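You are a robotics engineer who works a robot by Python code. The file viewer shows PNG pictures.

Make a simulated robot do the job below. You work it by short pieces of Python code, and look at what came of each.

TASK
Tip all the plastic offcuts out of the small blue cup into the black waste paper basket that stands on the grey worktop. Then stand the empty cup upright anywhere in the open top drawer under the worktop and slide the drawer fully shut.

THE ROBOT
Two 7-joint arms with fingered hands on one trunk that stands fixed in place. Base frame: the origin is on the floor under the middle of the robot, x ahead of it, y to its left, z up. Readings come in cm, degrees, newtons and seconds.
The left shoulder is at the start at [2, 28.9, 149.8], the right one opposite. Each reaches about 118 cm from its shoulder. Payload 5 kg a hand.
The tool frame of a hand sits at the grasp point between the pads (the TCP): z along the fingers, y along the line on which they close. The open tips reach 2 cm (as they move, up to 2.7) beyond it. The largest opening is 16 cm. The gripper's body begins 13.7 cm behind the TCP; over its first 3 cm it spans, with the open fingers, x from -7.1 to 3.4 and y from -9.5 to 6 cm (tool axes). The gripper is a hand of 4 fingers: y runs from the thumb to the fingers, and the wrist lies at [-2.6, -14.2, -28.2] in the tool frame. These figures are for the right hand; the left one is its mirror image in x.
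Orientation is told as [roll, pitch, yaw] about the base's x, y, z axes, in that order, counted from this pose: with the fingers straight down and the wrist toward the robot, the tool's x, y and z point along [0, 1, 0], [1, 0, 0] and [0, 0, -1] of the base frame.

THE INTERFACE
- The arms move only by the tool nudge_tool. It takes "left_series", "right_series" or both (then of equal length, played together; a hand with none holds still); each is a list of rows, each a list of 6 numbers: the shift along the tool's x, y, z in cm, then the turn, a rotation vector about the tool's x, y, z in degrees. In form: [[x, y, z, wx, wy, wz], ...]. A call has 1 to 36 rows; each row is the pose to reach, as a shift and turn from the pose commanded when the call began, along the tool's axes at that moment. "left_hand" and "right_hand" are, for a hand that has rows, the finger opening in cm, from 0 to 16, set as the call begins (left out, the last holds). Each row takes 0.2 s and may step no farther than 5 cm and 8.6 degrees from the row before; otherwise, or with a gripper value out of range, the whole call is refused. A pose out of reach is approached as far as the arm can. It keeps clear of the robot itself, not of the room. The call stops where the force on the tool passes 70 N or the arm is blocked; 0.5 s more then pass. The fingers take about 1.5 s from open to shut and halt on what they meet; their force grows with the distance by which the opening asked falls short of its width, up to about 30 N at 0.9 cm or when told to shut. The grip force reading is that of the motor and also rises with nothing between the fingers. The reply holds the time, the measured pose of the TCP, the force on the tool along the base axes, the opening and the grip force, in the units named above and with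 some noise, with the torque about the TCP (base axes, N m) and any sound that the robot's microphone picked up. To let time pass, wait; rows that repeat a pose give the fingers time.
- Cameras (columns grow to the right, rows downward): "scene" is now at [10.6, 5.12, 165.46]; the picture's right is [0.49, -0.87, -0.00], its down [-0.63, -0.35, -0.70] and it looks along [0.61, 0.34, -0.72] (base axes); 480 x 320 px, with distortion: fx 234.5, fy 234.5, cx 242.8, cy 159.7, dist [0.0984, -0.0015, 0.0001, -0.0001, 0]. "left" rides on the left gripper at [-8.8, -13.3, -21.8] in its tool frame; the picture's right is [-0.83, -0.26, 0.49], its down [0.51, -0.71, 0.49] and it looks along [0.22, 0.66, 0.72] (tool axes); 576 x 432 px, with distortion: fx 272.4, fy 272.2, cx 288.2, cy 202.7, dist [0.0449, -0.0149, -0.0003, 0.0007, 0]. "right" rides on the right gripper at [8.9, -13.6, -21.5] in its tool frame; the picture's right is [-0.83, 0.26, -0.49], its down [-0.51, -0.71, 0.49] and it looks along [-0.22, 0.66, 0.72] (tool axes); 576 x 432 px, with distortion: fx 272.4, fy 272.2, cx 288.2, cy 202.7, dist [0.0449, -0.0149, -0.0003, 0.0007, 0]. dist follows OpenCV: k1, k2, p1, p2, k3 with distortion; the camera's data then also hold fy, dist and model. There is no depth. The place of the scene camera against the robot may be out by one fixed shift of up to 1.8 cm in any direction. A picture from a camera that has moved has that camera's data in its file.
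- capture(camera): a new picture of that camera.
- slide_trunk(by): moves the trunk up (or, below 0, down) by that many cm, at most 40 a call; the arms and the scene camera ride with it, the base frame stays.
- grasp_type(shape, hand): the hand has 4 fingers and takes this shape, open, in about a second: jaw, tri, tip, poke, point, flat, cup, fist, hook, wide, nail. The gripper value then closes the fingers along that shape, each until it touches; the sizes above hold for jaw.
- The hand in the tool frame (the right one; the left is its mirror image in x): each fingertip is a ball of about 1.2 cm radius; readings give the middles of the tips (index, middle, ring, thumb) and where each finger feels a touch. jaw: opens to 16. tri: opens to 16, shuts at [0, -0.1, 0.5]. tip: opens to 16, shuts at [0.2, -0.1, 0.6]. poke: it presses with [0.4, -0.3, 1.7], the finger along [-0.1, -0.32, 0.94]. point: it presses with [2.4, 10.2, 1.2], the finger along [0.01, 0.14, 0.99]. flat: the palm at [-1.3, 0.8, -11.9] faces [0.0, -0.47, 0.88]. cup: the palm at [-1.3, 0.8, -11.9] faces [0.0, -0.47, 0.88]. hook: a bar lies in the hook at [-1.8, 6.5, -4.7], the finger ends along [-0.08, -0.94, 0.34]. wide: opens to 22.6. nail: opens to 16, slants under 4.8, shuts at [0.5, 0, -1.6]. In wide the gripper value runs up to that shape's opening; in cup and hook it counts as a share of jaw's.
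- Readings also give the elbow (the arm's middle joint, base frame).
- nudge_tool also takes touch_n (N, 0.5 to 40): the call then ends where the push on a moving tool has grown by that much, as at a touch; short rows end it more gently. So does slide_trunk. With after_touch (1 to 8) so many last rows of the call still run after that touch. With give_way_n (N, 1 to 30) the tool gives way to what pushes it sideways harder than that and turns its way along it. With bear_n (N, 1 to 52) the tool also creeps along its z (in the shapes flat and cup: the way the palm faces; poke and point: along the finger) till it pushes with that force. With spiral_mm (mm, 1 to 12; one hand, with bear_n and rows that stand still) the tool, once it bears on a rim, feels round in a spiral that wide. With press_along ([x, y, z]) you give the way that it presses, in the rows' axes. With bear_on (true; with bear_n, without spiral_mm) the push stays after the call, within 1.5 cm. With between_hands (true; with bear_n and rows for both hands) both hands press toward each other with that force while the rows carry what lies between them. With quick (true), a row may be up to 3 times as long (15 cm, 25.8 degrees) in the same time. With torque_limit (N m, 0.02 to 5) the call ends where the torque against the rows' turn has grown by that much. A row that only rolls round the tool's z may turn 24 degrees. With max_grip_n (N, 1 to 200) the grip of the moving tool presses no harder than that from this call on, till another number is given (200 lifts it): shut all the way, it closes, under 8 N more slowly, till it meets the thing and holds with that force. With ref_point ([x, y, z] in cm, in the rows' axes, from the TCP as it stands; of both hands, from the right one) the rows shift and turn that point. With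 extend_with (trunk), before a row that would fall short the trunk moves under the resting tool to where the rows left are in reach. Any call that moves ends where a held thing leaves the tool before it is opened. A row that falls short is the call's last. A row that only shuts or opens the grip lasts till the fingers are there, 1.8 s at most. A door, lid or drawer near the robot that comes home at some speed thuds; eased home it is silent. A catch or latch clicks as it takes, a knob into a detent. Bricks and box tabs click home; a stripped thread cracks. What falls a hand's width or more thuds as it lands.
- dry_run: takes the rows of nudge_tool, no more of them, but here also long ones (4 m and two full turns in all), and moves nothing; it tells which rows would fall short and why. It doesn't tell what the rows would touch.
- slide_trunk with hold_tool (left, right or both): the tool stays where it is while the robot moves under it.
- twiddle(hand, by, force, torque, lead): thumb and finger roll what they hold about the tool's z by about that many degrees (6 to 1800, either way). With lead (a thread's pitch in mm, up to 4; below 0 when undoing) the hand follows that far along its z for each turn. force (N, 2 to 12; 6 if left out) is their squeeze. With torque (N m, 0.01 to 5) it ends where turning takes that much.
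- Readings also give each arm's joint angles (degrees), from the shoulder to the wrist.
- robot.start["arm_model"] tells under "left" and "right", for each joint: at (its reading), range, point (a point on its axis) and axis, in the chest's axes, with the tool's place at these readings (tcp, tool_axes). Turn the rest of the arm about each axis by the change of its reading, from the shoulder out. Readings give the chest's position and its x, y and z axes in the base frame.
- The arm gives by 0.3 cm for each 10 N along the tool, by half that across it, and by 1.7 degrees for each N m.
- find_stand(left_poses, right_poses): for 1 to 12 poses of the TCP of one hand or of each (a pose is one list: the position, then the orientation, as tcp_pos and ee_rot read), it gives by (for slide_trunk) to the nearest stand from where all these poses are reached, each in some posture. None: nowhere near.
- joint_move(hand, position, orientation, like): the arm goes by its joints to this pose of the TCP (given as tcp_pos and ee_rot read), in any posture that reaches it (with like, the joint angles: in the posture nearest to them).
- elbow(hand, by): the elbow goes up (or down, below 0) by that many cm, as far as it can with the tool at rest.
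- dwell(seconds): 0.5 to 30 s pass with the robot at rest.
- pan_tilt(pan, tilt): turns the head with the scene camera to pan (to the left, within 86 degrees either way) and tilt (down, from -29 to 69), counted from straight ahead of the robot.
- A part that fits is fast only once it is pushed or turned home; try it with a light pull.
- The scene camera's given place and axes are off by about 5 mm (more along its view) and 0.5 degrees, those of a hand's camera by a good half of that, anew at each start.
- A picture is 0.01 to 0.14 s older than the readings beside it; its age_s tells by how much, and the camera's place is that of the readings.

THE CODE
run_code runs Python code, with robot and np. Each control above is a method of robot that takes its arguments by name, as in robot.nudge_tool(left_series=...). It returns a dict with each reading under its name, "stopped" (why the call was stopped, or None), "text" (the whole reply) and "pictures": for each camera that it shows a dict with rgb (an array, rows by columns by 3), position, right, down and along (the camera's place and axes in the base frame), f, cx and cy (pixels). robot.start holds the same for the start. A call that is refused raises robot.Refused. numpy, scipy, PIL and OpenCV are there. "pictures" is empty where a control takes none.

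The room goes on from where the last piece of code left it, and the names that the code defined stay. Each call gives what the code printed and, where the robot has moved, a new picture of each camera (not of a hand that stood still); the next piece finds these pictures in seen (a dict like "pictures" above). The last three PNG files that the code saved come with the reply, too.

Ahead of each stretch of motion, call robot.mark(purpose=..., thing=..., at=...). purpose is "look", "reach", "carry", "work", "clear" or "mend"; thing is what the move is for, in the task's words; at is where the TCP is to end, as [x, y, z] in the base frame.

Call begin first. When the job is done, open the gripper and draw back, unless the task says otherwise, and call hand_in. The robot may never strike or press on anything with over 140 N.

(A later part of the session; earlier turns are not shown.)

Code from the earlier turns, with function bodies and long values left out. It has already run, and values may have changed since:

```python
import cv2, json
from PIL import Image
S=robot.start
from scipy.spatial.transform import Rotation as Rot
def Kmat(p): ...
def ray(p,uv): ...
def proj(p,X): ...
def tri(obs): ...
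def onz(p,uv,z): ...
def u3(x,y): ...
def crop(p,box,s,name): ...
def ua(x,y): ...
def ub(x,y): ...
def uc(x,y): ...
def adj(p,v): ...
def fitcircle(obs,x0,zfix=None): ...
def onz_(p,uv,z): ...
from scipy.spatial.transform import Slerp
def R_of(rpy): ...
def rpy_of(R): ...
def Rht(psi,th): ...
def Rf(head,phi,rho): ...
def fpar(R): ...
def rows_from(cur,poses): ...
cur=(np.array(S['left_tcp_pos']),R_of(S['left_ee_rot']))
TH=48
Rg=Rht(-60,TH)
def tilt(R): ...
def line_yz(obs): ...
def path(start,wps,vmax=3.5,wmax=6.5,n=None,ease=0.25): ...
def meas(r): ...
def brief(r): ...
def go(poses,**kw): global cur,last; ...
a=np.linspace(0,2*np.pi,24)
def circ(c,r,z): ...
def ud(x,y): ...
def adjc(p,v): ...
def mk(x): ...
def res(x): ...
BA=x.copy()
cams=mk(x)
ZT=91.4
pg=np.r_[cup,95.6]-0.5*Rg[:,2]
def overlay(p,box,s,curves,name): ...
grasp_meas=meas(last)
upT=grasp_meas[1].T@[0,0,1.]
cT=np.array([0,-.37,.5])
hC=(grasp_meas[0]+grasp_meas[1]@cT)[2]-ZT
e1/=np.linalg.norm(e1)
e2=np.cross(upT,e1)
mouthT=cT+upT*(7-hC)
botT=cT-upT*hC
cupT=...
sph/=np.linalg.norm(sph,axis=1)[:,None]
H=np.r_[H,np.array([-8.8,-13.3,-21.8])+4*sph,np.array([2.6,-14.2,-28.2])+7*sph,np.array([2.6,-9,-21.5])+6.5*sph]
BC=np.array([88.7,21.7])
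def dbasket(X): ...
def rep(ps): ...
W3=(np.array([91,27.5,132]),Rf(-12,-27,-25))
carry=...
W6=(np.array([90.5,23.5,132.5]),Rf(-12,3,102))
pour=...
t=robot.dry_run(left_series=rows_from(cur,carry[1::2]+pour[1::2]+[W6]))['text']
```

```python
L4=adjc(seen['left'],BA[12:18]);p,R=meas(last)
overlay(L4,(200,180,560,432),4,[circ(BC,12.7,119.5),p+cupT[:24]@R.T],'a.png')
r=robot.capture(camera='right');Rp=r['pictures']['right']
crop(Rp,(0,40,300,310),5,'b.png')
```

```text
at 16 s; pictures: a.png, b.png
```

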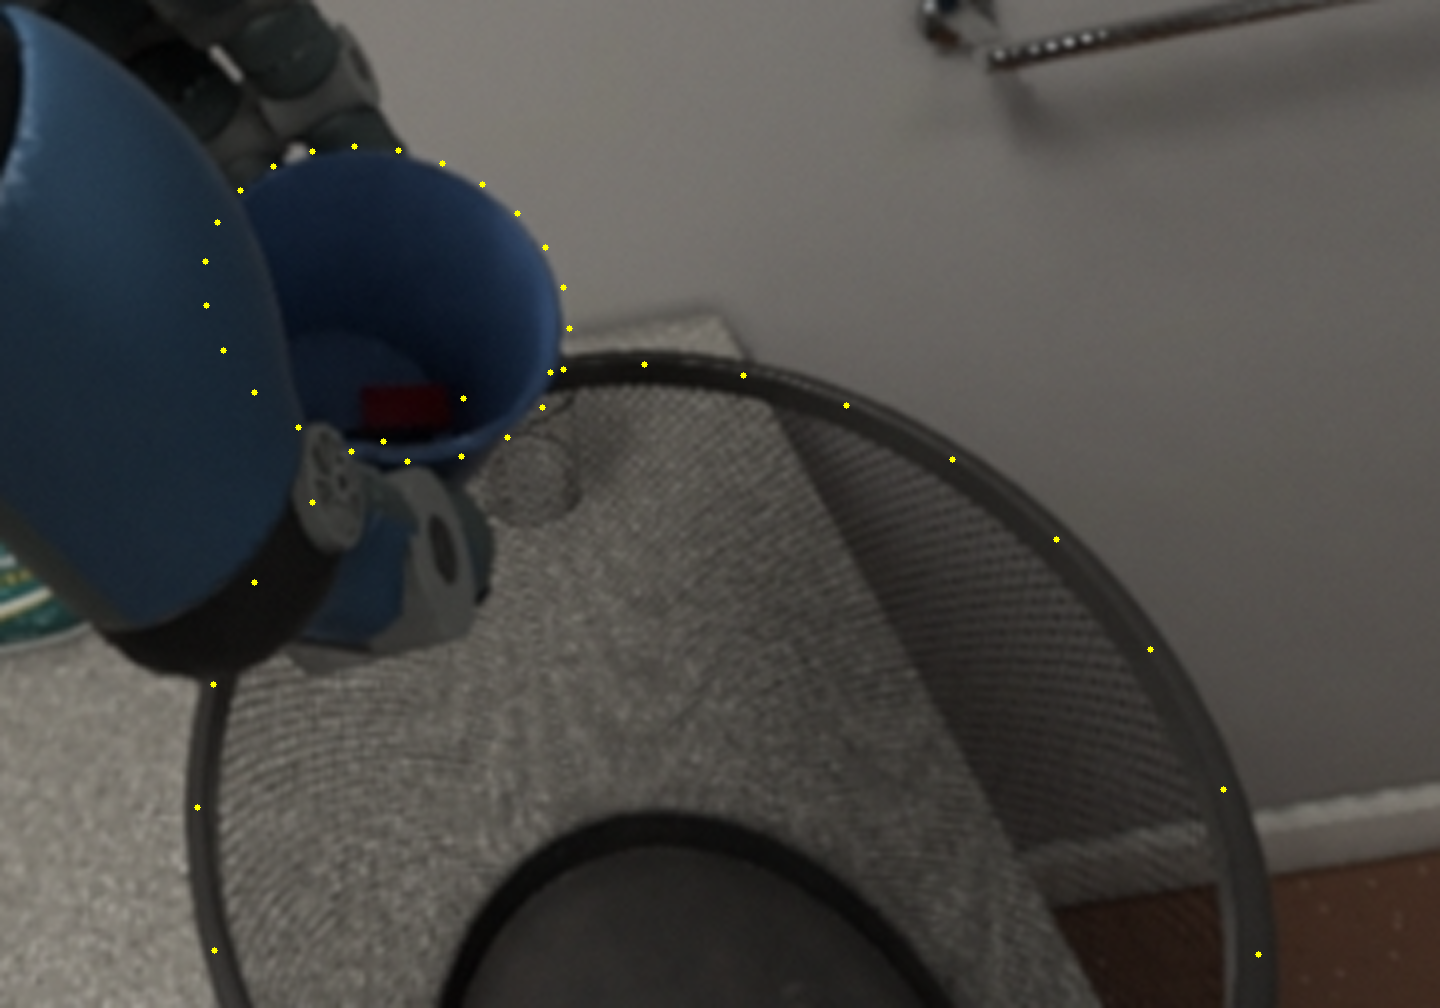

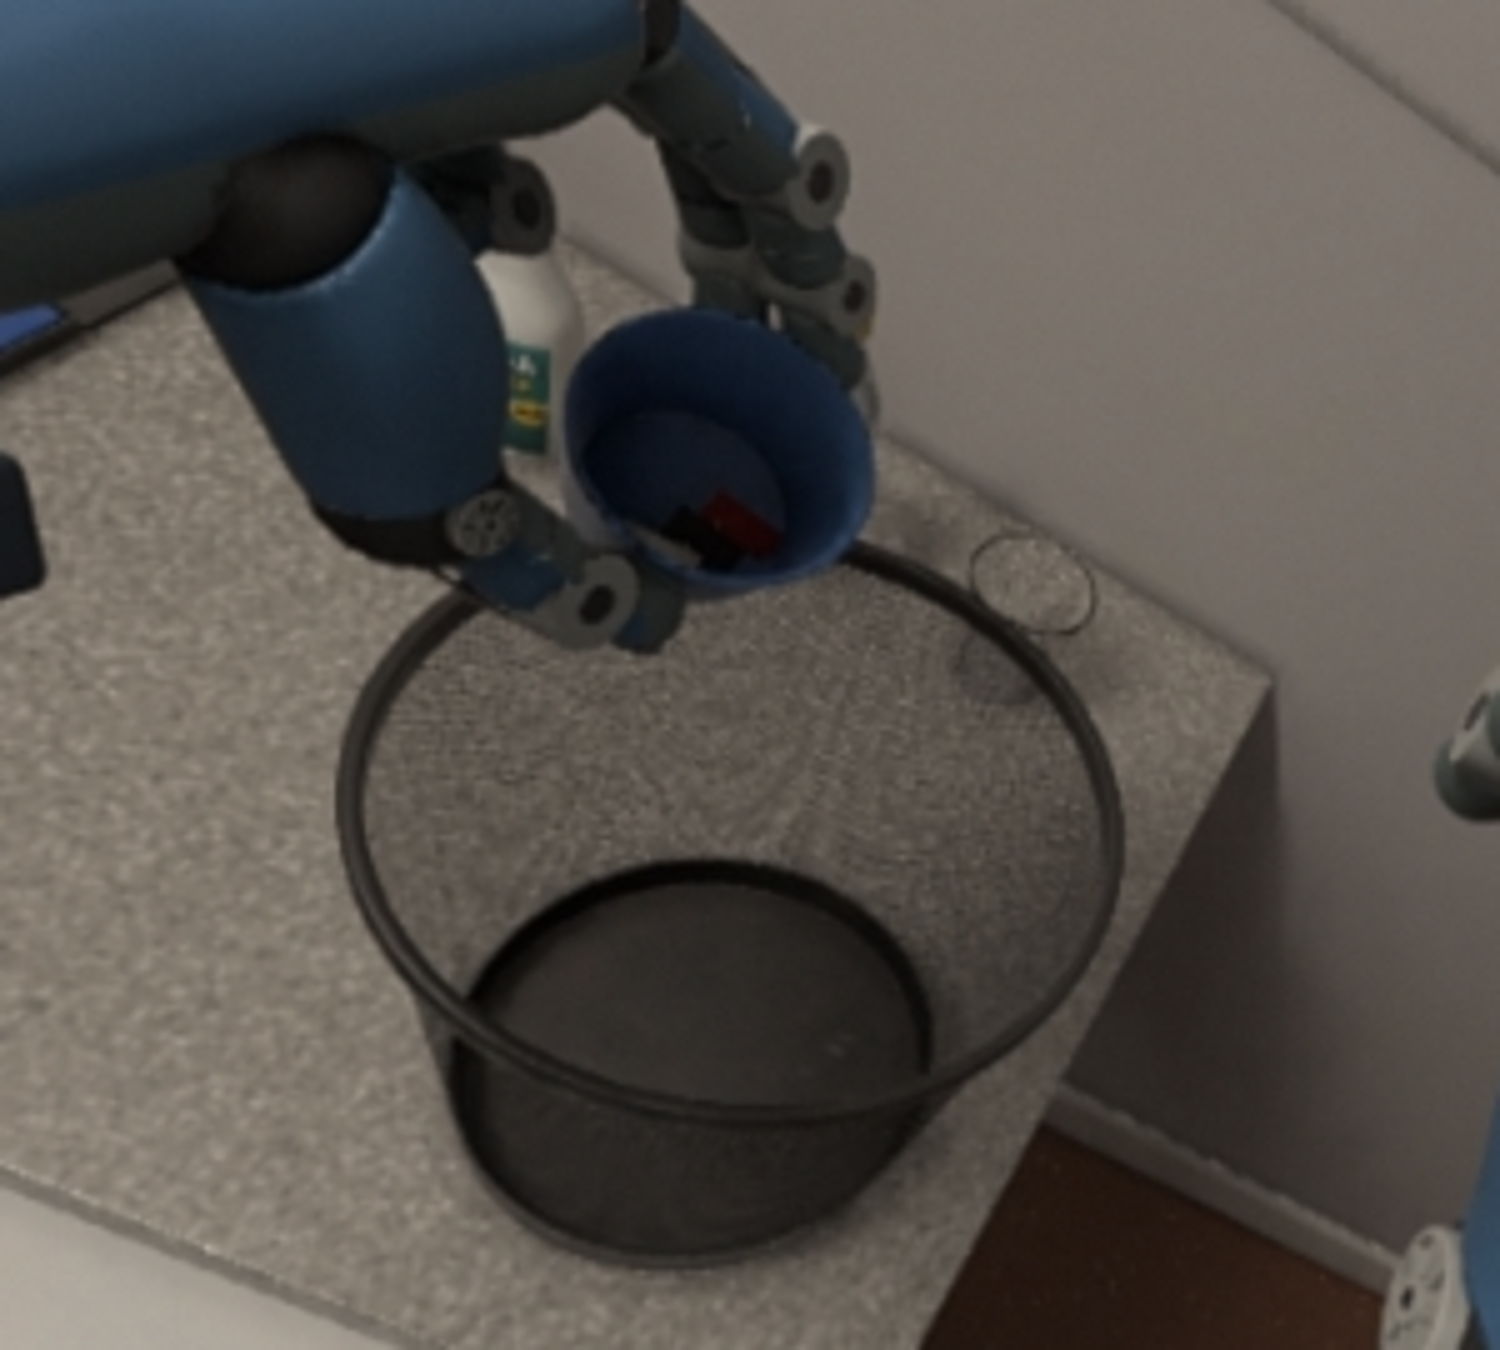

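```python
robot.mark(purpose='work',thing='plastic offcuts into the waste paper basket',at=W6[0].tolist())
r=go(pour+[W6,W6])
r2=robot.capture(camera='right');Rp=r2['pictures']['right']
crop(Rp,(0,40,300,310),5,'b.png')
```

```text
time: 21.5
left_tcp_pos: [90.2, 23.24, 132.67]
left_ee_rot: [99.5, 7.7, -63.3]
left_wrist_force: [0.4, -0.7, -0.4]
left_mean force: [0.07, -0.32, -0.76]
left_torque: [-0.05, 0.0, 0.04]
left_finger_gap: 7.02
left_finger_force: 11.8
left_shape: tri
left_fingertips: [[-1.48, 4.58, 0.59], [1.59, 4.29, 0.57], [4.52, -0.68, -10.29], [-0.07, -5.29, 0.39]]
left_touch: [[-1.34, 3.55, 0.35], [1.27, 3.42, 0.64], -, [-0.31, -4.2, 0.55]]
left_joint angles: [123.0, -12.0, -3.0, 104.6, -2.4, 75.8, -92.0]
left_elbow: [40.55, 19.51, 170.62]
left joints allow a turn about the tool's z of: [60.0, -360.0]
trunk travel left (down, up): [-50.0, 19.0]
chest position: [1.37, -0.01, 149.71]
chest axes: [[1.0, 0.0, -0.0085], [0.0, 1.0, -0.0004], [0.0085, 0.0004, 1.0]]
head pan, tilt: [29.0, 45.5]
heard: thud, thud, thud
at 21 s; pictures: scene, left, b.png
```

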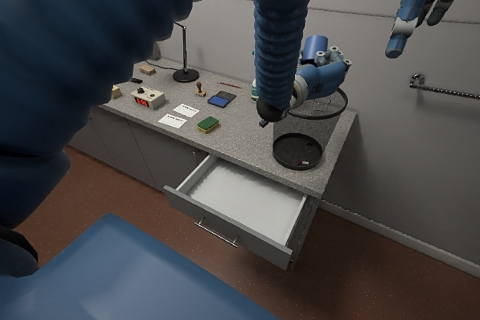

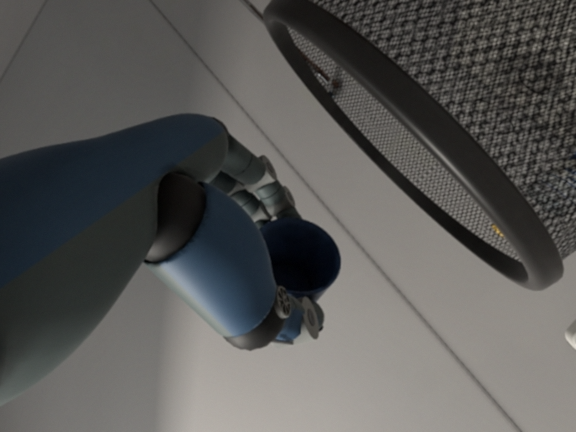

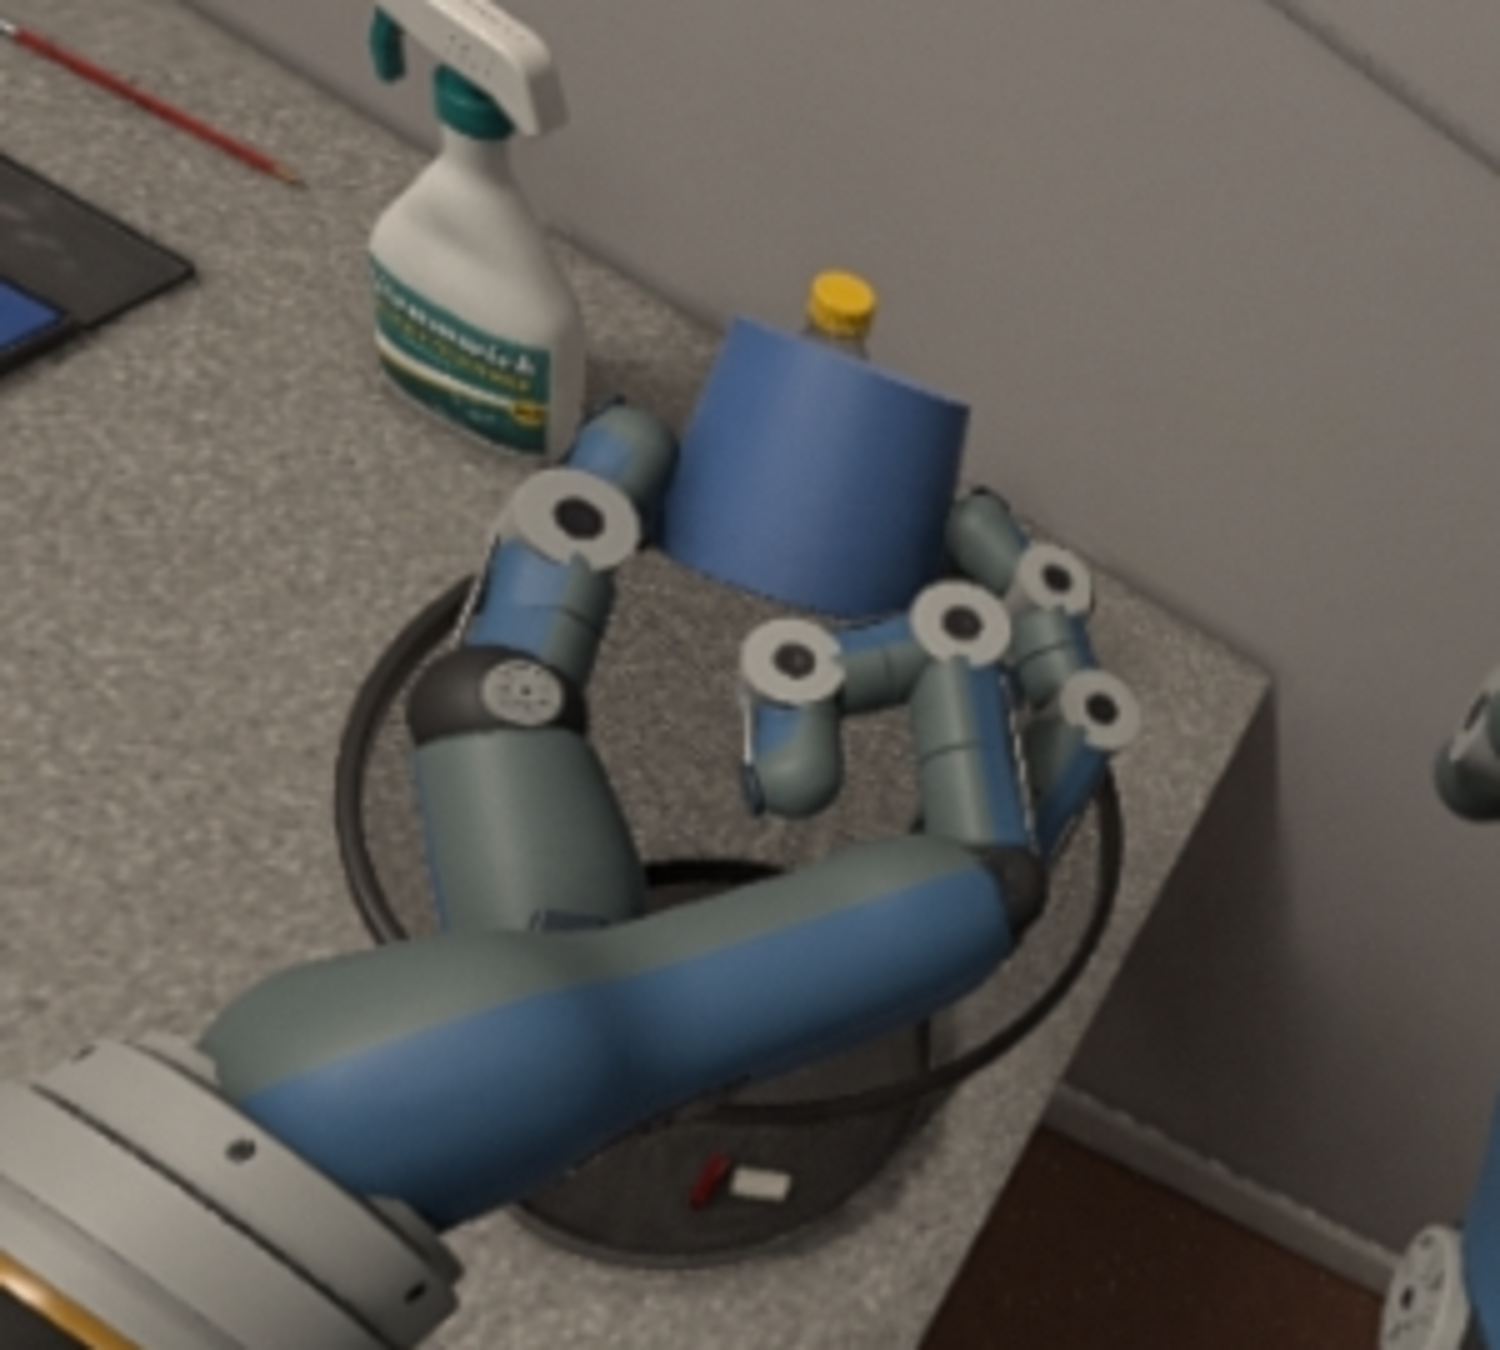

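```python
def avg(cam,n=6):
    ps=[robot.capture(camera=cam)['pictures'][cam] for _ in range(n)];q=dict(ps[-1]);q['rgb']=np.mean([p['rgb'] for p in ps],0);return q
def cropg(p,box,s,name,g=.5,gain=1.):
    A=np.clip((p['rgb'][box[1]:box[3],box[0]:box[2]]/255.*gain),0,1)**g*255
    Image.fromarray(cv2.resize(A.astype(np.uint8),None,fx=s,fy=s,interpolation=cv2.INTER_CUBIC)).save(name)
cropg(avg('left',3),(250,205,350,310),9,'a.png',.5,3)
cropg(avg('scene',3),(265,125,330,178),15,'b.png',.6,2)
cropg(avg('right',3),(85,235,195,300),10,'c.png',.7,2)
```

```text
at 21 s; pictures: a.png, b.png, c.png
```

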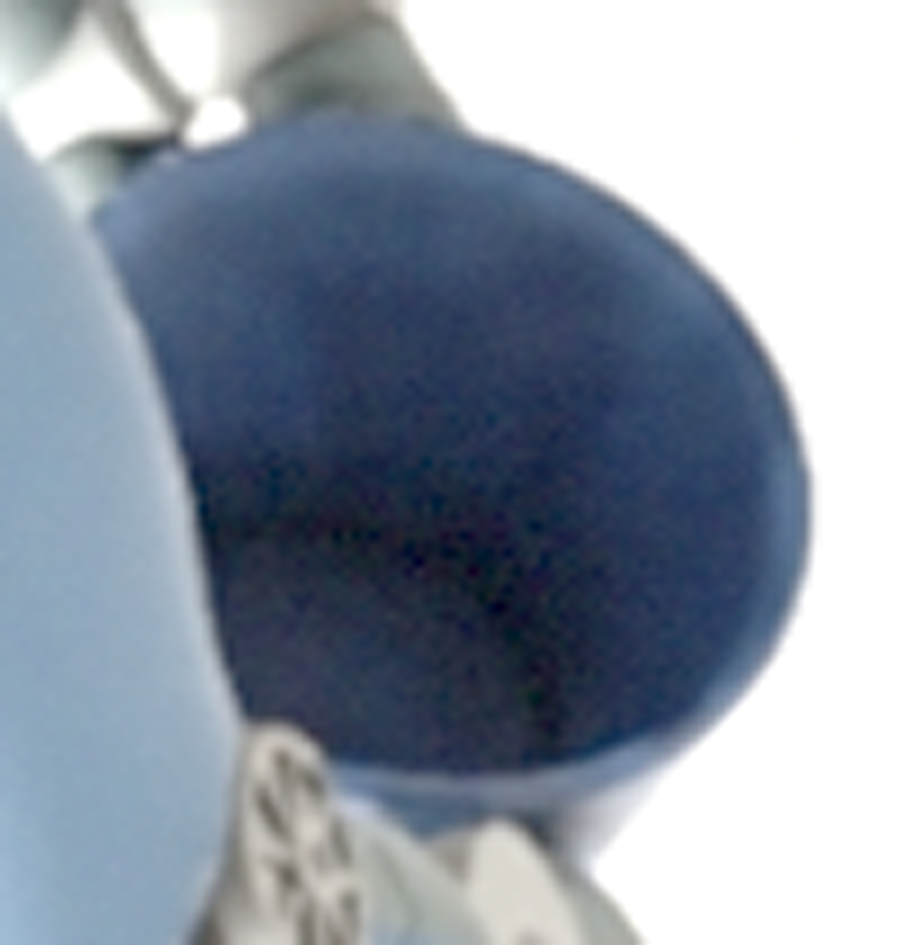

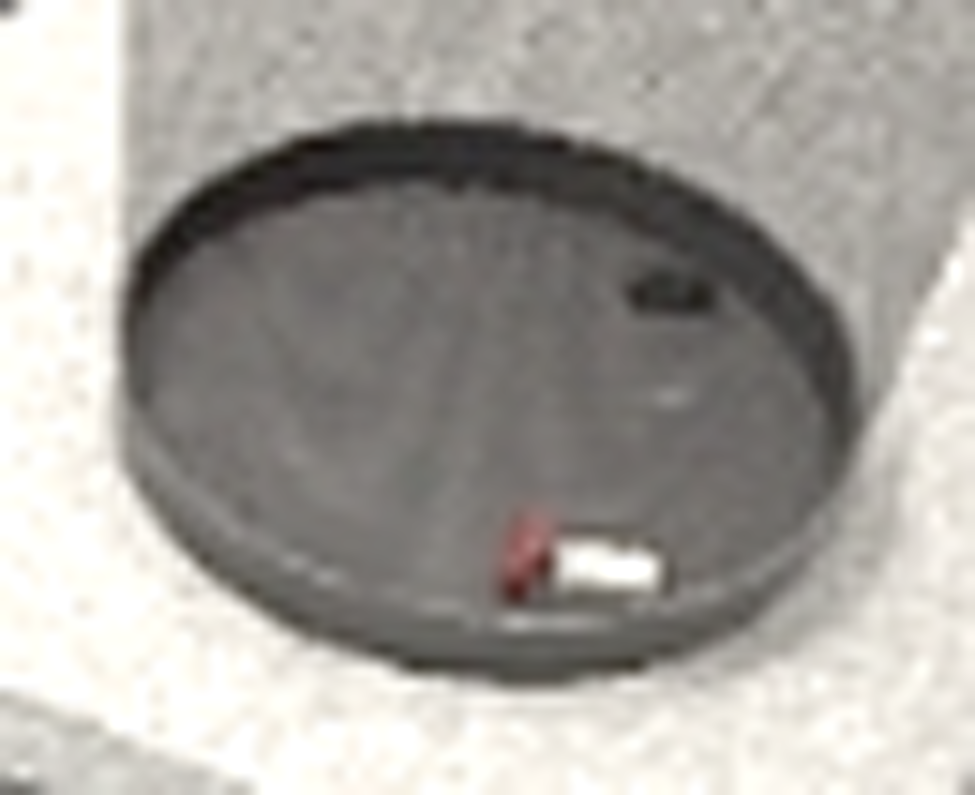

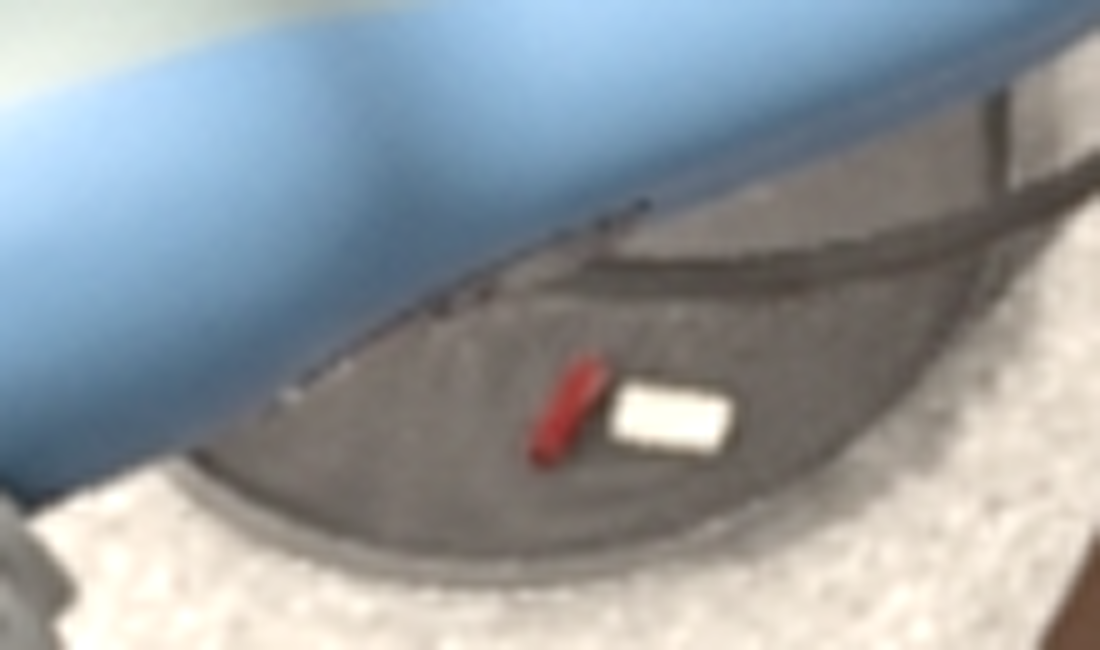

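```python
def dbox(X,lo,hi): return np.linalg.norm(np.maximum(0,np.maximum(np.array(lo)-X,X-np.array(hi))),axis=1).min()
boxes={'top':([72.3,5.5,87.2],[134,200,91.6]),'front':([46.4,7.5,73],[48.4,63.6,87.2]),'sideL':([48,59,74],[75,61,84.8]),'sideR':([48,10.5,74],[75,12.3,84.8])}
def rep2(ps,cupin=True):
    for p,R in ps:
        X=p+(np.r_[H,cupT] if cupin else H)@R.T
        print(p.round(1),'tilt',round(tilt(R)),'basket',dbasket(X).round(1),{k:float(dbox(X,*b).round(1)) for k,b in boxes.items()})
Rd=Rht(-88,TH);pd=np.array([60.6,33,86.])
back=path(cur,[(np.array([87,26,133]),Rf(-15,-10,45)),(np.array([75,32,132]),Rf(-24,-26,-20)),(np.array([62.5,34,118]),Rht(-82,TH)),(np.array([60.6,33,100]),Rd),(pd,Rd)],vmax=4.4,wmax=8.2,ease=.13)
print(len(back));rep2(back[::2]+[back[-1],(pd-[0,0,5.5],Rd)])
print(robot.dry_run(left_series=rows_from(cur,back[:36]))['text'])
print('left side top',line_yz([('s',ua(165,772)),('s',ua(360,567)),('l',u3(1330,1058)),('l',u3(1187,812))]))
print('right side top',line_yz([('s',ua(933,820)),('s',ua(808,1100)),('l',uc(1155,1015)),('l',uc(1230,1068)),('r',u3(418,1010)),('r',u3(255,1290))]))
for z in(74,75,76,77): print(z,onz(cams['l'],uc(1065,1060),z),onz(cams['l'],uc(1230,1200),z),onz(cams['s'],ua(225,805),z),onz(cams['s'],ua(415,597),z))
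```

```text
31
[ 90.5  23.5 132.5] tilt 140 basket 5.3 {'top': 27.3, 'front': 35.2, 'sideL': 45.0, 'sideR': 36.7}
[ 90.4  23.7 132.7] tilt 134 basket 7.5 {'top': 28.6, 'front': 36.1, 'sideL': 46.6, 'sideR': 37.4}
[ 89.7  24.3 132.9] tilt 122 basket 8.8 {'top': 31.9, 'front': 38.0, 'sideL': 49.6, 'sideR': 39.2}
[ 88.5  25.  133. ] tilt 108 basket 7.7 {'top': 35.4, 'front': 40.6, 'sideL': 52.0, 'sideR': 42.4}
[ 87.1  25.9 133. ] tilt 93 basket 6.7 {'top': 34.8, 'front': 43.5, 'sideL': 51.2, 'sideR': 46.1}
[ 85.2  27.2 132.9] tilt 78 basket 6.1 {'top': 34.5, 'front': 47.2, 'sideL': 51.0, 'sideR': 45.2}
[ 82.4  28.9 132.8] tilt 63 basket 6.4 {'top': 34.8, 'front': 48.2, 'sideL': 49.4, 'sideR': 45.1}
[ 78.9  30.6 132.5] tilt 47 basket 6.2 {'top': 34.8, 'front': 46.4, 'sideL': 48.3, 'sideR': 45.7}
[ 75.  32. 132.] tilt 32 basket 6.5 {'top': 34.3, 'front': 44.2, 'sideL': 48.0, 'sideR': 45.2}
[ 68.8  33.2 127.6] tilt 17 basket 6.9 {'top': 30.6, 'front': 37.9, 'sideL': 44.3, 'sideR': 41.6}
[ 63.5  33.9 120.6] tilt 5 basket 6.8 {'top': 25.0, 'front': 30.5, 'sideL': 38.1, 'sideR': 35.8}
[ 61.5  33.7 112.2] tilt 0 basket 8.7 {'top': 17.6, 'front': 22.2, 'sideL': 30.6, 'sideR': 28.7}
[ 60.7  33.1 103.5] tilt 0 basket 9.9 {'top': 9.5, 'front': 13.6, 'sideL': 23.7, 'sideR': 22.1}
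[60.6 33.  94.7] tilt 0 basket 10.7 {'top': 4.2, 'front': 5.9, 'sideL': 17.7, 'sideR': 17.8}
[60.6 33.  88.2] tilt 0 basket 11.3 {'top': 4.0, 'front': 2.5, 'sideL': 13.4, 'sideR': 17.1}
[60.6 33.  86. ] tilt 0 basket 12.0 {'top': 3.9, 'front': 2.3, 'sideL': 11.9, 'sideR': 16.5}
[60.6 33.  86. ] tilt 0 basket 12.0 {'top': 3.9, 'front': 2.3, 'sideL': 11.9, 'sideR': 16.5}
[60.6 33.  80.5] tilt 0 basket 13.5 {'top': 3.8, 'front': 2.1, 'sideL': 7.6, 'sideR': 16.2}
every row is in reach
left fingertips at the last pose, as now bent (base frame): [[65.0, 31.6, 86.7], [64.7, 33.9, 84.7], [59.4, 43.1, 90.8], [55.1, 32.4, 85.9]]
left side top (array([60.11, 84.09]), array([ 0.01, -0.02,  0.18, -0.18]))
right side top (array([11.06, 83.89]), array([-0.02, -0.02,  0.02, -0.03,  0.12, -0.08]))
74 [77.21 10.15 74.  ] [67.98 10.56 74.  ] [55.06 60.66 74.  ] [81.49 60.3  74.  ]
75 [76.84 10.64 75.  ] [67.69 11.05 75.  ] [54.57 60.06 75.  ] [80.71 59.7  75.  ]
76 [76.46 11.12 76.  ] [67.41 11.53 76.  ] [54.08 59.46 76.  ] [79.93 59.1  76.  ]
77 [76.09 11.61 77.  ] [67.13 12.01 77.  ] [53.58 58.86 77.  ] [79.15 58.51 77.  ]
at 21 s; pictures: scene
```

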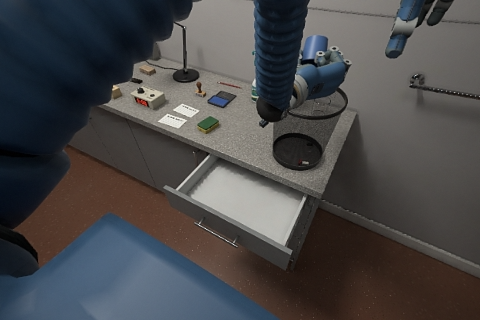

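```python
pd=np.array([61.0,33,85.])
back=path(cur,[(np.array([87,26,133]),Rf(-15,-10,45)),(np.array([75,32,132]),Rf(-24,-26,-20)),(np.array([62.7,34,118]),Rht(-82,TH)),(np.array([61,33,100]),Rd),(pd,Rd)],vmax=4.2,wmax=8.0,ease=.17)
print(len(back))
robot.mark(purpose='carry',thing='empty cup into the open top drawer',at=[61,33,81])
r=go(back)
r2=robot.capture(camera='right');Rp=r2['pictures']['right']
crop(Rp,(0,120,300,432),4,'b.png')
```

```text
34
time: 29.6
left_tcp_pos: [60.69, 32.95, 85.29]
left_ee_rot: [-42.0, 0.0, 1.9]
left_wrist_force: [-0.2, 0.3, -0.7]
left_torque: [0.03, 0.03, 0.0]
left_finger_gap: 6.88
left_finger_force: 11.8
left_shape: tri
left_fingertips: [[-1.48, 4.58, 0.59], [1.52, 4.35, 0.63], [4.52, -0.68, -10.29], [-0.14, -5.2, 0.51]]
left_touch: [[-1.48, 3.77, 0.42], [1.28, 3.44, 0.62], -, [-0.45, -4.21, 0.43]]
left_joint angles: [39.1, 63.0, 96.7, 88.2, -2.3, -5.8, -61.3]
left_elbow: [17.16, 67.34, 131.95]
left joints allow a turn about the tool's z of: [80.0, -180.0]
trunk travel left (down, up): [-50.0, 19.0]
chest position: [0.91, 0.37, 149.83]
chest axes: [[1.0, 0.0, -0.007], [-0.0001, 1.0, -0.0033], [0.007, 0.0033, 1.0]]
head pan, tilt: [29.0, 45.5]
at 30 s; pictures: scene, left, b.png
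```

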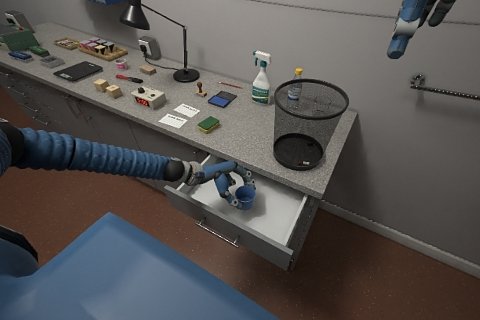

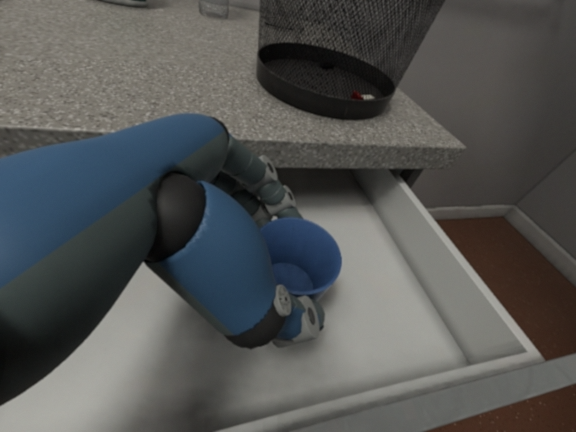

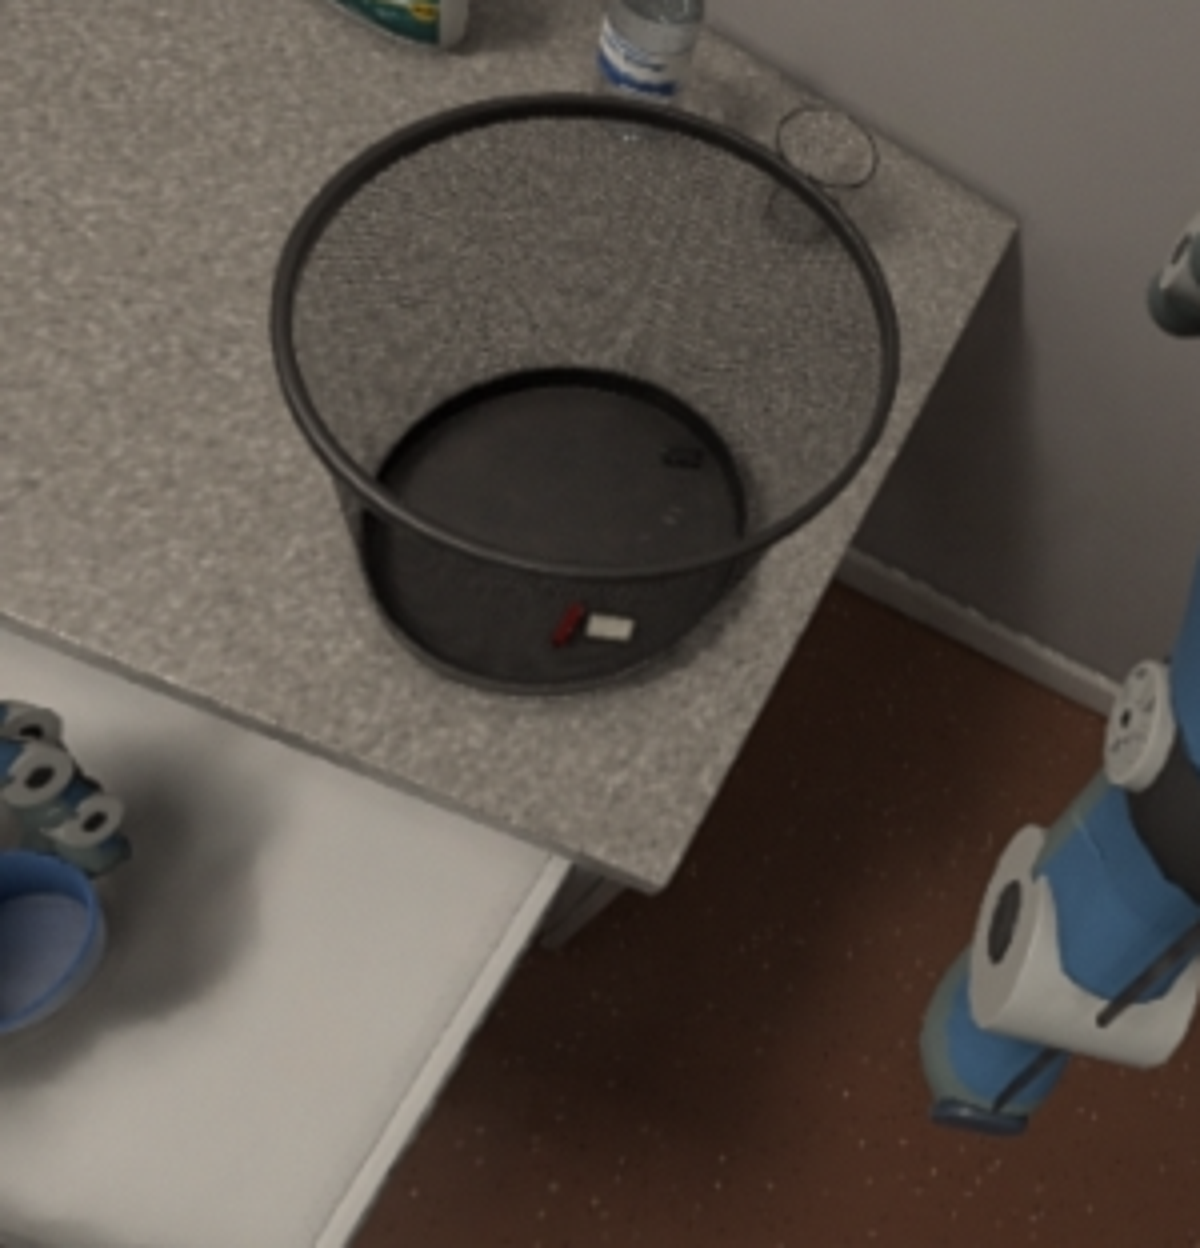

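```python
cams['d']=adjc(seen['left'],BA[12:18])
for z in(74,75,76,77): print(z,onz(cams['d'],(468,364),z),onz(cams['d'],(372,205),z))
print(onz(cams['d'],(527,351),84),onz(cams['d'],(465,148),91.3))
robot.mark(purpose='carry',thing='empty cup into the open top drawer',at=[61,33,81])
dz=np.cumsum([.5]*6+[.3]*11)
r=go([(pd-[0,0,d],Rd) for d in dz],touch_n=3)
```

```text
74 [50.94  9.73 74.  ] [78.42  9.57 74.  ]
75 [50.83 10.66 75.  ] [77.48 10.5  75.  ]
76 [50.71 11.59 76.  ] [76.54 11.44 76.  ]
77 [50.59 12.52 77.  ] [75.6  12.37 77.  ]
[49.7  11.99 84.  ] [72.38  6.03 91.3 ]
time: 32.4
left_tcp_pos: [60.8, 33.02, 81.18]
left_ee_rot: [-41.8, -0.1, 1.8]
left_wrist_force: [0.1, -0.8, 1.6]
left_torque: [0.04, -0.06, 0.03]
left_finger_gap: 6.92
left_finger_force: 11.9
left_shape: tri
left_fingertips: [[-1.63, 4.63, 0.58], [1.52, 4.35, 0.63], [4.52, -0.68, -10.29], [-0.06, -5.28, 0.33]]
left_touch: [[-1.53, 3.68, 0.4], [1.27, 3.42, 0.68], -, [-0.32, -4.18, 0.46]]
left_joint angles: [33.8, 58.8, 101.3, 81.8, -2.4, -8.3, -64.4]
left_elbow: [17.09, 65.42, 128.65]
left joints allow a turn about the tool's z of: [70.0, -160.0]
trunk travel left (down, up): [-50.1, 18.9]
chest position: [0.93, 0.35, 149.82]
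chest axes: [[1.0, 0.0, -0.0071], [0.0, 1.0, -0.0032], [0.0071, 0.0032, 1.0]]
head pan, tilt: [29.0, 45.5]
stopped in row 12 (left hand): the force on the tool changed by as much as was asked; the commanded pose now lies on the row's line, as far along as the tool got
at 32 s; pictures: scene, left
```

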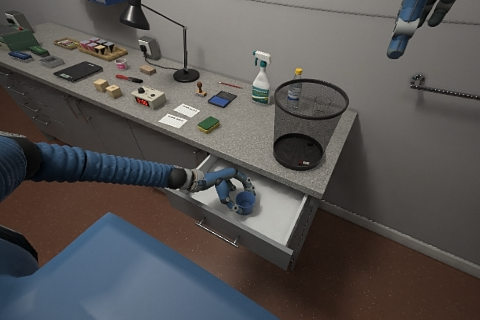

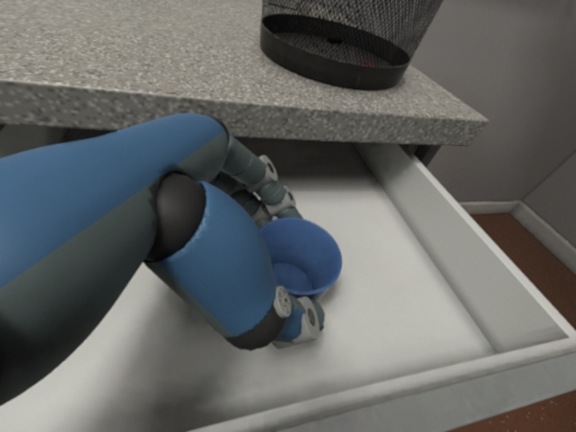

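```python
cur=(np.array([61,33,81.05]),Rd)
up1=(np.array([59.5,40,94.5]),Rd)
Rp_=Rf(0,-3,0)
out=path(cur,[(np.array([60.8,35.5,86.5]),Rd),up1],vmax=2.8,ease=.3)
front=path(up1,[(np.array([50,47,98]),Rf(-25,-25,-36)),(np.array([39.5,52,94]),Rf(-8,-10,-12)),(np.array([38.5,53,84]),Rp_),(np.array([41.5,53,78]),Rp_)],vmax=3.6,wmax=7,ease=.2)
print(len(out),len(front));rep2(front[::2],False)
print(robot.dry_run(left_series=rows_from(cur,out[1::2]+front+[(np.array([x_,53,78]),Rp_) for x_ in(50,60,73)]))['text'])
robot.mark(purpose='clear',thing='empty cup',at=up1[0].tolist())
r=go([cur],left_hand=10.5)
r=go(out)
```

```text
8 16
[59.1 40.3 94.7] tilt 1 basket 15.4 {'top': 5.7, 'front': 4.9, 'sideL': 12.6, 'sideR': 26.5}
[56.  42.8 96.5] tilt 7 basket 19.3 {'top': 8.9, 'front': 5.1, 'sideL': 12.7, 'sideR': 28.9}
[50.5 46.7 98. ] tilt 19 basket 26.1 {'top': 14.9, 'front': 5.9, 'sideL': 13.5, 'sideR': 32.6}
[44.6 49.6 97.1] tilt 32 basket 32.9 {'top': 20.9, 'front': 8.4, 'sideL': 13.6, 'sideR': 35.6}
[39.9 51.7 94.7] tilt 44 basket 38.4 {'top': 25.7, 'front': 10.1, 'sideL': 13.2, 'sideR': 38.3}
[38.7 52.7 89. ] tilt 55 basket 40.6 {'top': 26.9, 'front': 5.7, 'sideL': 9.0, 'sideR': 38.6}
[38.9 53.  82.1] tilt 61 basket 41.2 {'top': 27.2, 'front': 1.3, 'sideL': 4.5, 'sideR': 37.9}
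[41.2 53.  78.4] tilt 61 basket 39.9 {'top': 25.2, 'front': 0.0, 'sideL': 3.1, 'sideR': 37.7}
left hand would fall short: row 17, 18, 19, 20, 21, 22, 23 (row 17: joint 2, 7 at its end (1 is at the shoulder); short by 2.3 cm and 3.0 degrees; another posture of the arm reaches the last pose; with extend_with the robot looks for a place from which the rows are in reach)
left fingertips at the last pose, as now bent (base frame): [[76.3, 51.3, 81.2], [76.1, 54.4, 81.0], [64.6, 57.4, 84.3], [69.7, 52.8, 73.9]]
time: 33.9
left_tcp_pos: [60.71, 32.92, 81.08]
left_ee_rot: [-41.8, 0.0, 1.9]
left_wrist_force: [0.2, 0.1, 0.1]
left_mean force: [0.15, 0.02, 0.08]
left_torque: [-0.02, -0.01, -0.01]
left_finger_gap: 10.47
left_finger_force: 0.0
left_shape: tri
left_fingertips: [[-1.59, 6.44, 0.58], [1.55, 6.56, 0.6], [4.45, -1.07, -8.73], [-0.01, -6.58, 0.55]]
left_joint angles: [33.8, 58.9, 101.2, 81.8, -2.4, -8.3, -64.4]
left_elbow: [17.06, 65.65, 128.74]
left joints allow a turn about the tool's z of: [70.0, -160.0]
trunk travel left (down, up): [-50.1, 18.9]
chest position: [0.91, 0.35, 149.82]
chest axes: [[1.0, 0.0, -0.007], [0.0, 1.0, -0.0032], [0.007, 0.0032, 1.0]]
head pan, tilt: [29.0, 45.5]
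time: 36.0
left_tcp_pos: [59.17, 39.95, 94.54]
left_ee_rot: [-41.8, -0.2, 2.1]
left_wrist_force: [0.4, 0.6, 0.2]
left_torque: [-0.01, 0.0, -0.04]
left_finger_gap: 10.45
left_finger_force: 0.1
left_shape: tri
left_fingertips: [[-1.59, 6.44, 0.58], [1.55, 6.56, 0.6], [4.45, -1.07, -8.73], [-0.01, -6.58, 0.55]]
left_joint angles: [54.2, 75.1, 84.2, 96.2, -5.7, -9.6, -52.3]
left_elbow: [13.74, 71.18, 140.84]
left joints allow a turn about the tool's z of: [110.0, -10.0]
trunk travel left (down, up): [-50.1, 18.9]
chest position: [0.89, 0.42, 149.82]
chest axes: [[1.0, 0.0, -0.0069], [0.0, 1.0, -0.0036], [0.0069, 0.0036, 1.0]]
head pan, tilt: [29.0, 45.5]
at 36 s; pictures: scene, left
```

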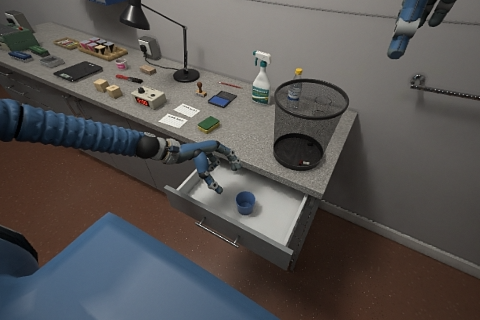

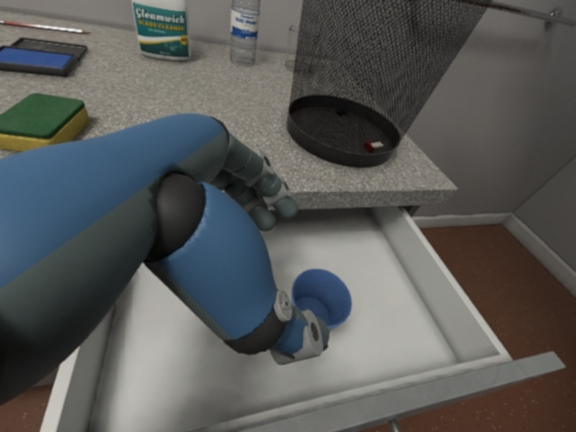

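```python
def mkfront(Rp,y,z,x0=40.5):
    sl=Slerp([0,1],Rot.from_matrix([cur[1],Rp]));Q=lambda t:sl(t).as_matrix()
    return path(cur,[(np.array([50,40+(y-40)*.5,97]),Q(.3)),(np.array([x0-1,y,93]),Q(.7)),(np.array([x0-2,y,z+6]),Q(.92)),(np.array([x0,y,z]),Rp)],vmax=3.6,wmax=7,ease=.2)
for nm,Rp,y,z in [('A',Rf(-10,-20,-10),36,79),('A2',Rf(0,-20,0),36,79),('A3',Rf(-15,-15,0),36,79),('B',Rht(-35,40),53,79),('B2',Rht(-20,35),53,79),('C',Rf(-15,-8,0),53,78),('C2',Rf(-10,-12,-10),53,77.5),('C3',Rf(0,-8,0),19,78)]:
    fr=mkfront(Rp,y,z,40.5 if y!=36 else 36)
    t=robot.dry_run(left_series=rows_from(cur,fr+[(np.array([x_,y,z]),Rp) for x_ in(45,50,60,73)]))['text']
    print(nm,len(fr),t.split('\n')[0])
```

```text
A 15 every row is in reach
A2 15 every row is in reach
A3 15 every row is in reach
B 14 every row is in reach
B2 15 every row is in reach
C 15 left hand would fall short: row 19 (row 19: joint 1, 2 at its end (1 is at the shoulder); short by 13.2 cm and 0.0 degrees; another posture of the arm reaches the last pose; with extend_with the robot looks for a place from which the rows are in reach)
C2 15 every row is in reach
C3 17 every row is in reach
at 36 s; pictures: scene
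```

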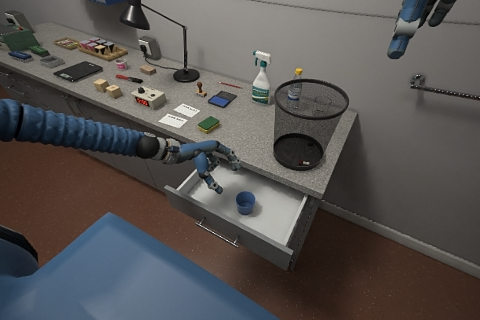

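```python
AM=S['arm_model']['left'];q0=np.array(AM['at']);Pj=np.array(AM['point']);Aj=np.array(AM['axis']);Aj/=np.linalg.norm(Aj,axis=1)[:,None];lim=np.array(AM['range'])
def fk(q,ch):
    Rr=np.eye(3);t=np.zeros(3);pts_=[];axs=[]
    for i in range(7):
        pts_.append(Rr@Pj[i]+t);axs.append(Rr@Aj[i])
        Ri=Rot.from_rotvec(Aj[i]*np.radians(q[i]-q0[i])).as_matrix();t=t+Rr@(Pj[i]-Ri@Pj[i]);Rr=Rr@Ri
    C=np.array(ch['chest axes']).T;c=np.array(ch['chest position'])
    return C@(Rr@AM['tcp']+t)+c,C@Rr@np.array(AM['tool_axes']).T,np.array(pts_)@C.T+c,np.array(axs)@C.T
q=np.array(last['left_joint angles']);print(fk(q,last)[0],last['left_tcp_pos'],fk(q,last)[2][3])
def sim(ps):
    q=np.array(last['left_joint angles']);o=[]
    for p,R in ps:
        for it in range(15):
            pp,RR,P_,A_=fk(q,last);e=np.r_[(p-pp)/30,Rot.from_matrix(R@RR.T).as_rotvec()]
            J=np.r_[np.cross(A_,pp-P_).T/30,A_.T];q=q+np.degrees(J.T@np.linalg.solve(J@J.T+1e-3*np.eye(6),e))*.6
        o.append((q.copy(),P_[3],P_[5]))
    return o
for nm,Rp,y,z in [('A',Rf(-10,-20,-10),36,79),('A2',Rf(0,-20,0),36,79),('B',Rht(-35,40),53,79),('B2',Rht(-20,35),53,79),('C2',Rf(-10,-12,-10),53,77.5)]:
    fr=mkfront(Rp,y,z,40.5 if y!=36 else 36)+[(np.array([x_,y,z]),Rp) for x_ in(45,50,55,60,65,70)]
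    o=sim(fr);print(nm)
    for i in(5,10,len(fr)-7,len(fr)-4,len(fr)-1): print('  ',o[i][0].round(),o[i][1].round(),o[i][2].round())
cams['e']=adjc(seen['left'],BA[12:18]);cams['s2']=adj(seen['scene'],BA[:6])
print(onz(cams['e'],(563,368),86.8),onz(cams['e'],(553,352),86.8),onz(cams['e'],(458,188),91.3))
crop(seen['scene'],(150,130,330,280),7,'a.png')
```

```text
[58.4348011  39.45531213 95.22559275] [59.17, 39.95, 94.54] [ 13.62512549  71.23316744 140.90432786]
A
   [-42.  76. 174. 123. -30.  12. -57.] [ -3.  72. 139.] [ 25.  52. 116.]
   [-53.  29. 186. 119. -70.  -2. -72.] [-27.  51. 124.] [  9.  46. 104.]
   [-42.   7. 194. 105. -69. -21. -94.] [-25.  35. 115.] [10. 44. 95.]
   [-19.  33. 167.  95. -73.   5. -68.] [ -8.  52. 113.] [29. 44. 95.]
   [  4.  35. 151.  79. -62.   6. -70.] [  8.  53. 113.] [44. 44. 95.]
A2
   [  2.  87. 123. 126. -42.  27. -40.] [  4.  73. 145.] [ 24.  50. 117.]
   [-11.  72. 112. 123. -67.  61. -53.] [ -0.  70. 133.] [  8.  41. 105.]
   [ -9.  60. 111. 108. -73.  63. -54.] [ -1.  66. 125.] [ 9. 39. 95.]
   [  6.  53. 117.  99. -59.  48. -62.] [  7.  63. 121.] [28. 39. 95.]
   [ 20.  45. 118.  83. -52.  36. -66.] [ 15.  58. 118.] [43. 39. 95.]
B
   [ -55.   69.  194.  112.   41.    1. -105.] [ -9.  71. 138.] [ 24.  63. 114.]
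   [ -47.   28.  195.  106.   29.    6. -113.] [-24.  51. 121.] [ 12.  56. 101.]
   [ -40.   23.  193.   98.   27.    4. -115.] [-22.  47. 116.] [13. 55. 95.]
   [ -21.   23.  189.   90.   25.   13. -116.] [-10.  47. 111.] [28. 55. 95.]
   [  -1.   23.  183.   73.   24.   16. -117.] [  4.  47. 109.] [43. 55. 95.]
B2
   [-51.  62. 193. 114.  25.   5. -91.] [-12.  69. 134.] [ 23.  61. 113.]
   [-46.  17. 199. 112.  11.   9. -97.] [-27.  43. 118.] [ 10.  52. 102.]
   [ -36.    4.  201.   99.    5.    5. -101.] [-21.  34. 112.] [13. 48. 93.]
   [ -19.    5.  200.   91.    2.   13. -103.] [ -9.  34. 107.] [27. 48. 93.]
   [  -0.    5.  199.   76.   -3.   15. -105.] [  5.  34. 105.] [42. 48. 93.]
C2
   [ -60.   80.  192.  110.   61.  -12. -143.] [ -2.  73. 143.] [ 26.  64. 115.]
   [ -49.   55.  178.   98.   44.  -29. -163.] [-15.  66. 131.] [12. 63. 99.]
   [ -34.   47.  166.   82.   36.  -37. -164.] [-13.  61. 122.] [12. 62. 89.]
   [ -14.   47.  158.   73.   34.  -29. -159.] [ -3.  60. 118.] [27. 62. 89.]
   [  11.   42.  144.   54.   27.  -28. -148.] [ 11.  57. 116.] [42. 62. 89.]
[46.56  7.93 86.8 ] [48.22  7.51 86.8 ] [72.67  5.45 91.3 ]
at 36 s; pictures: a.png
```

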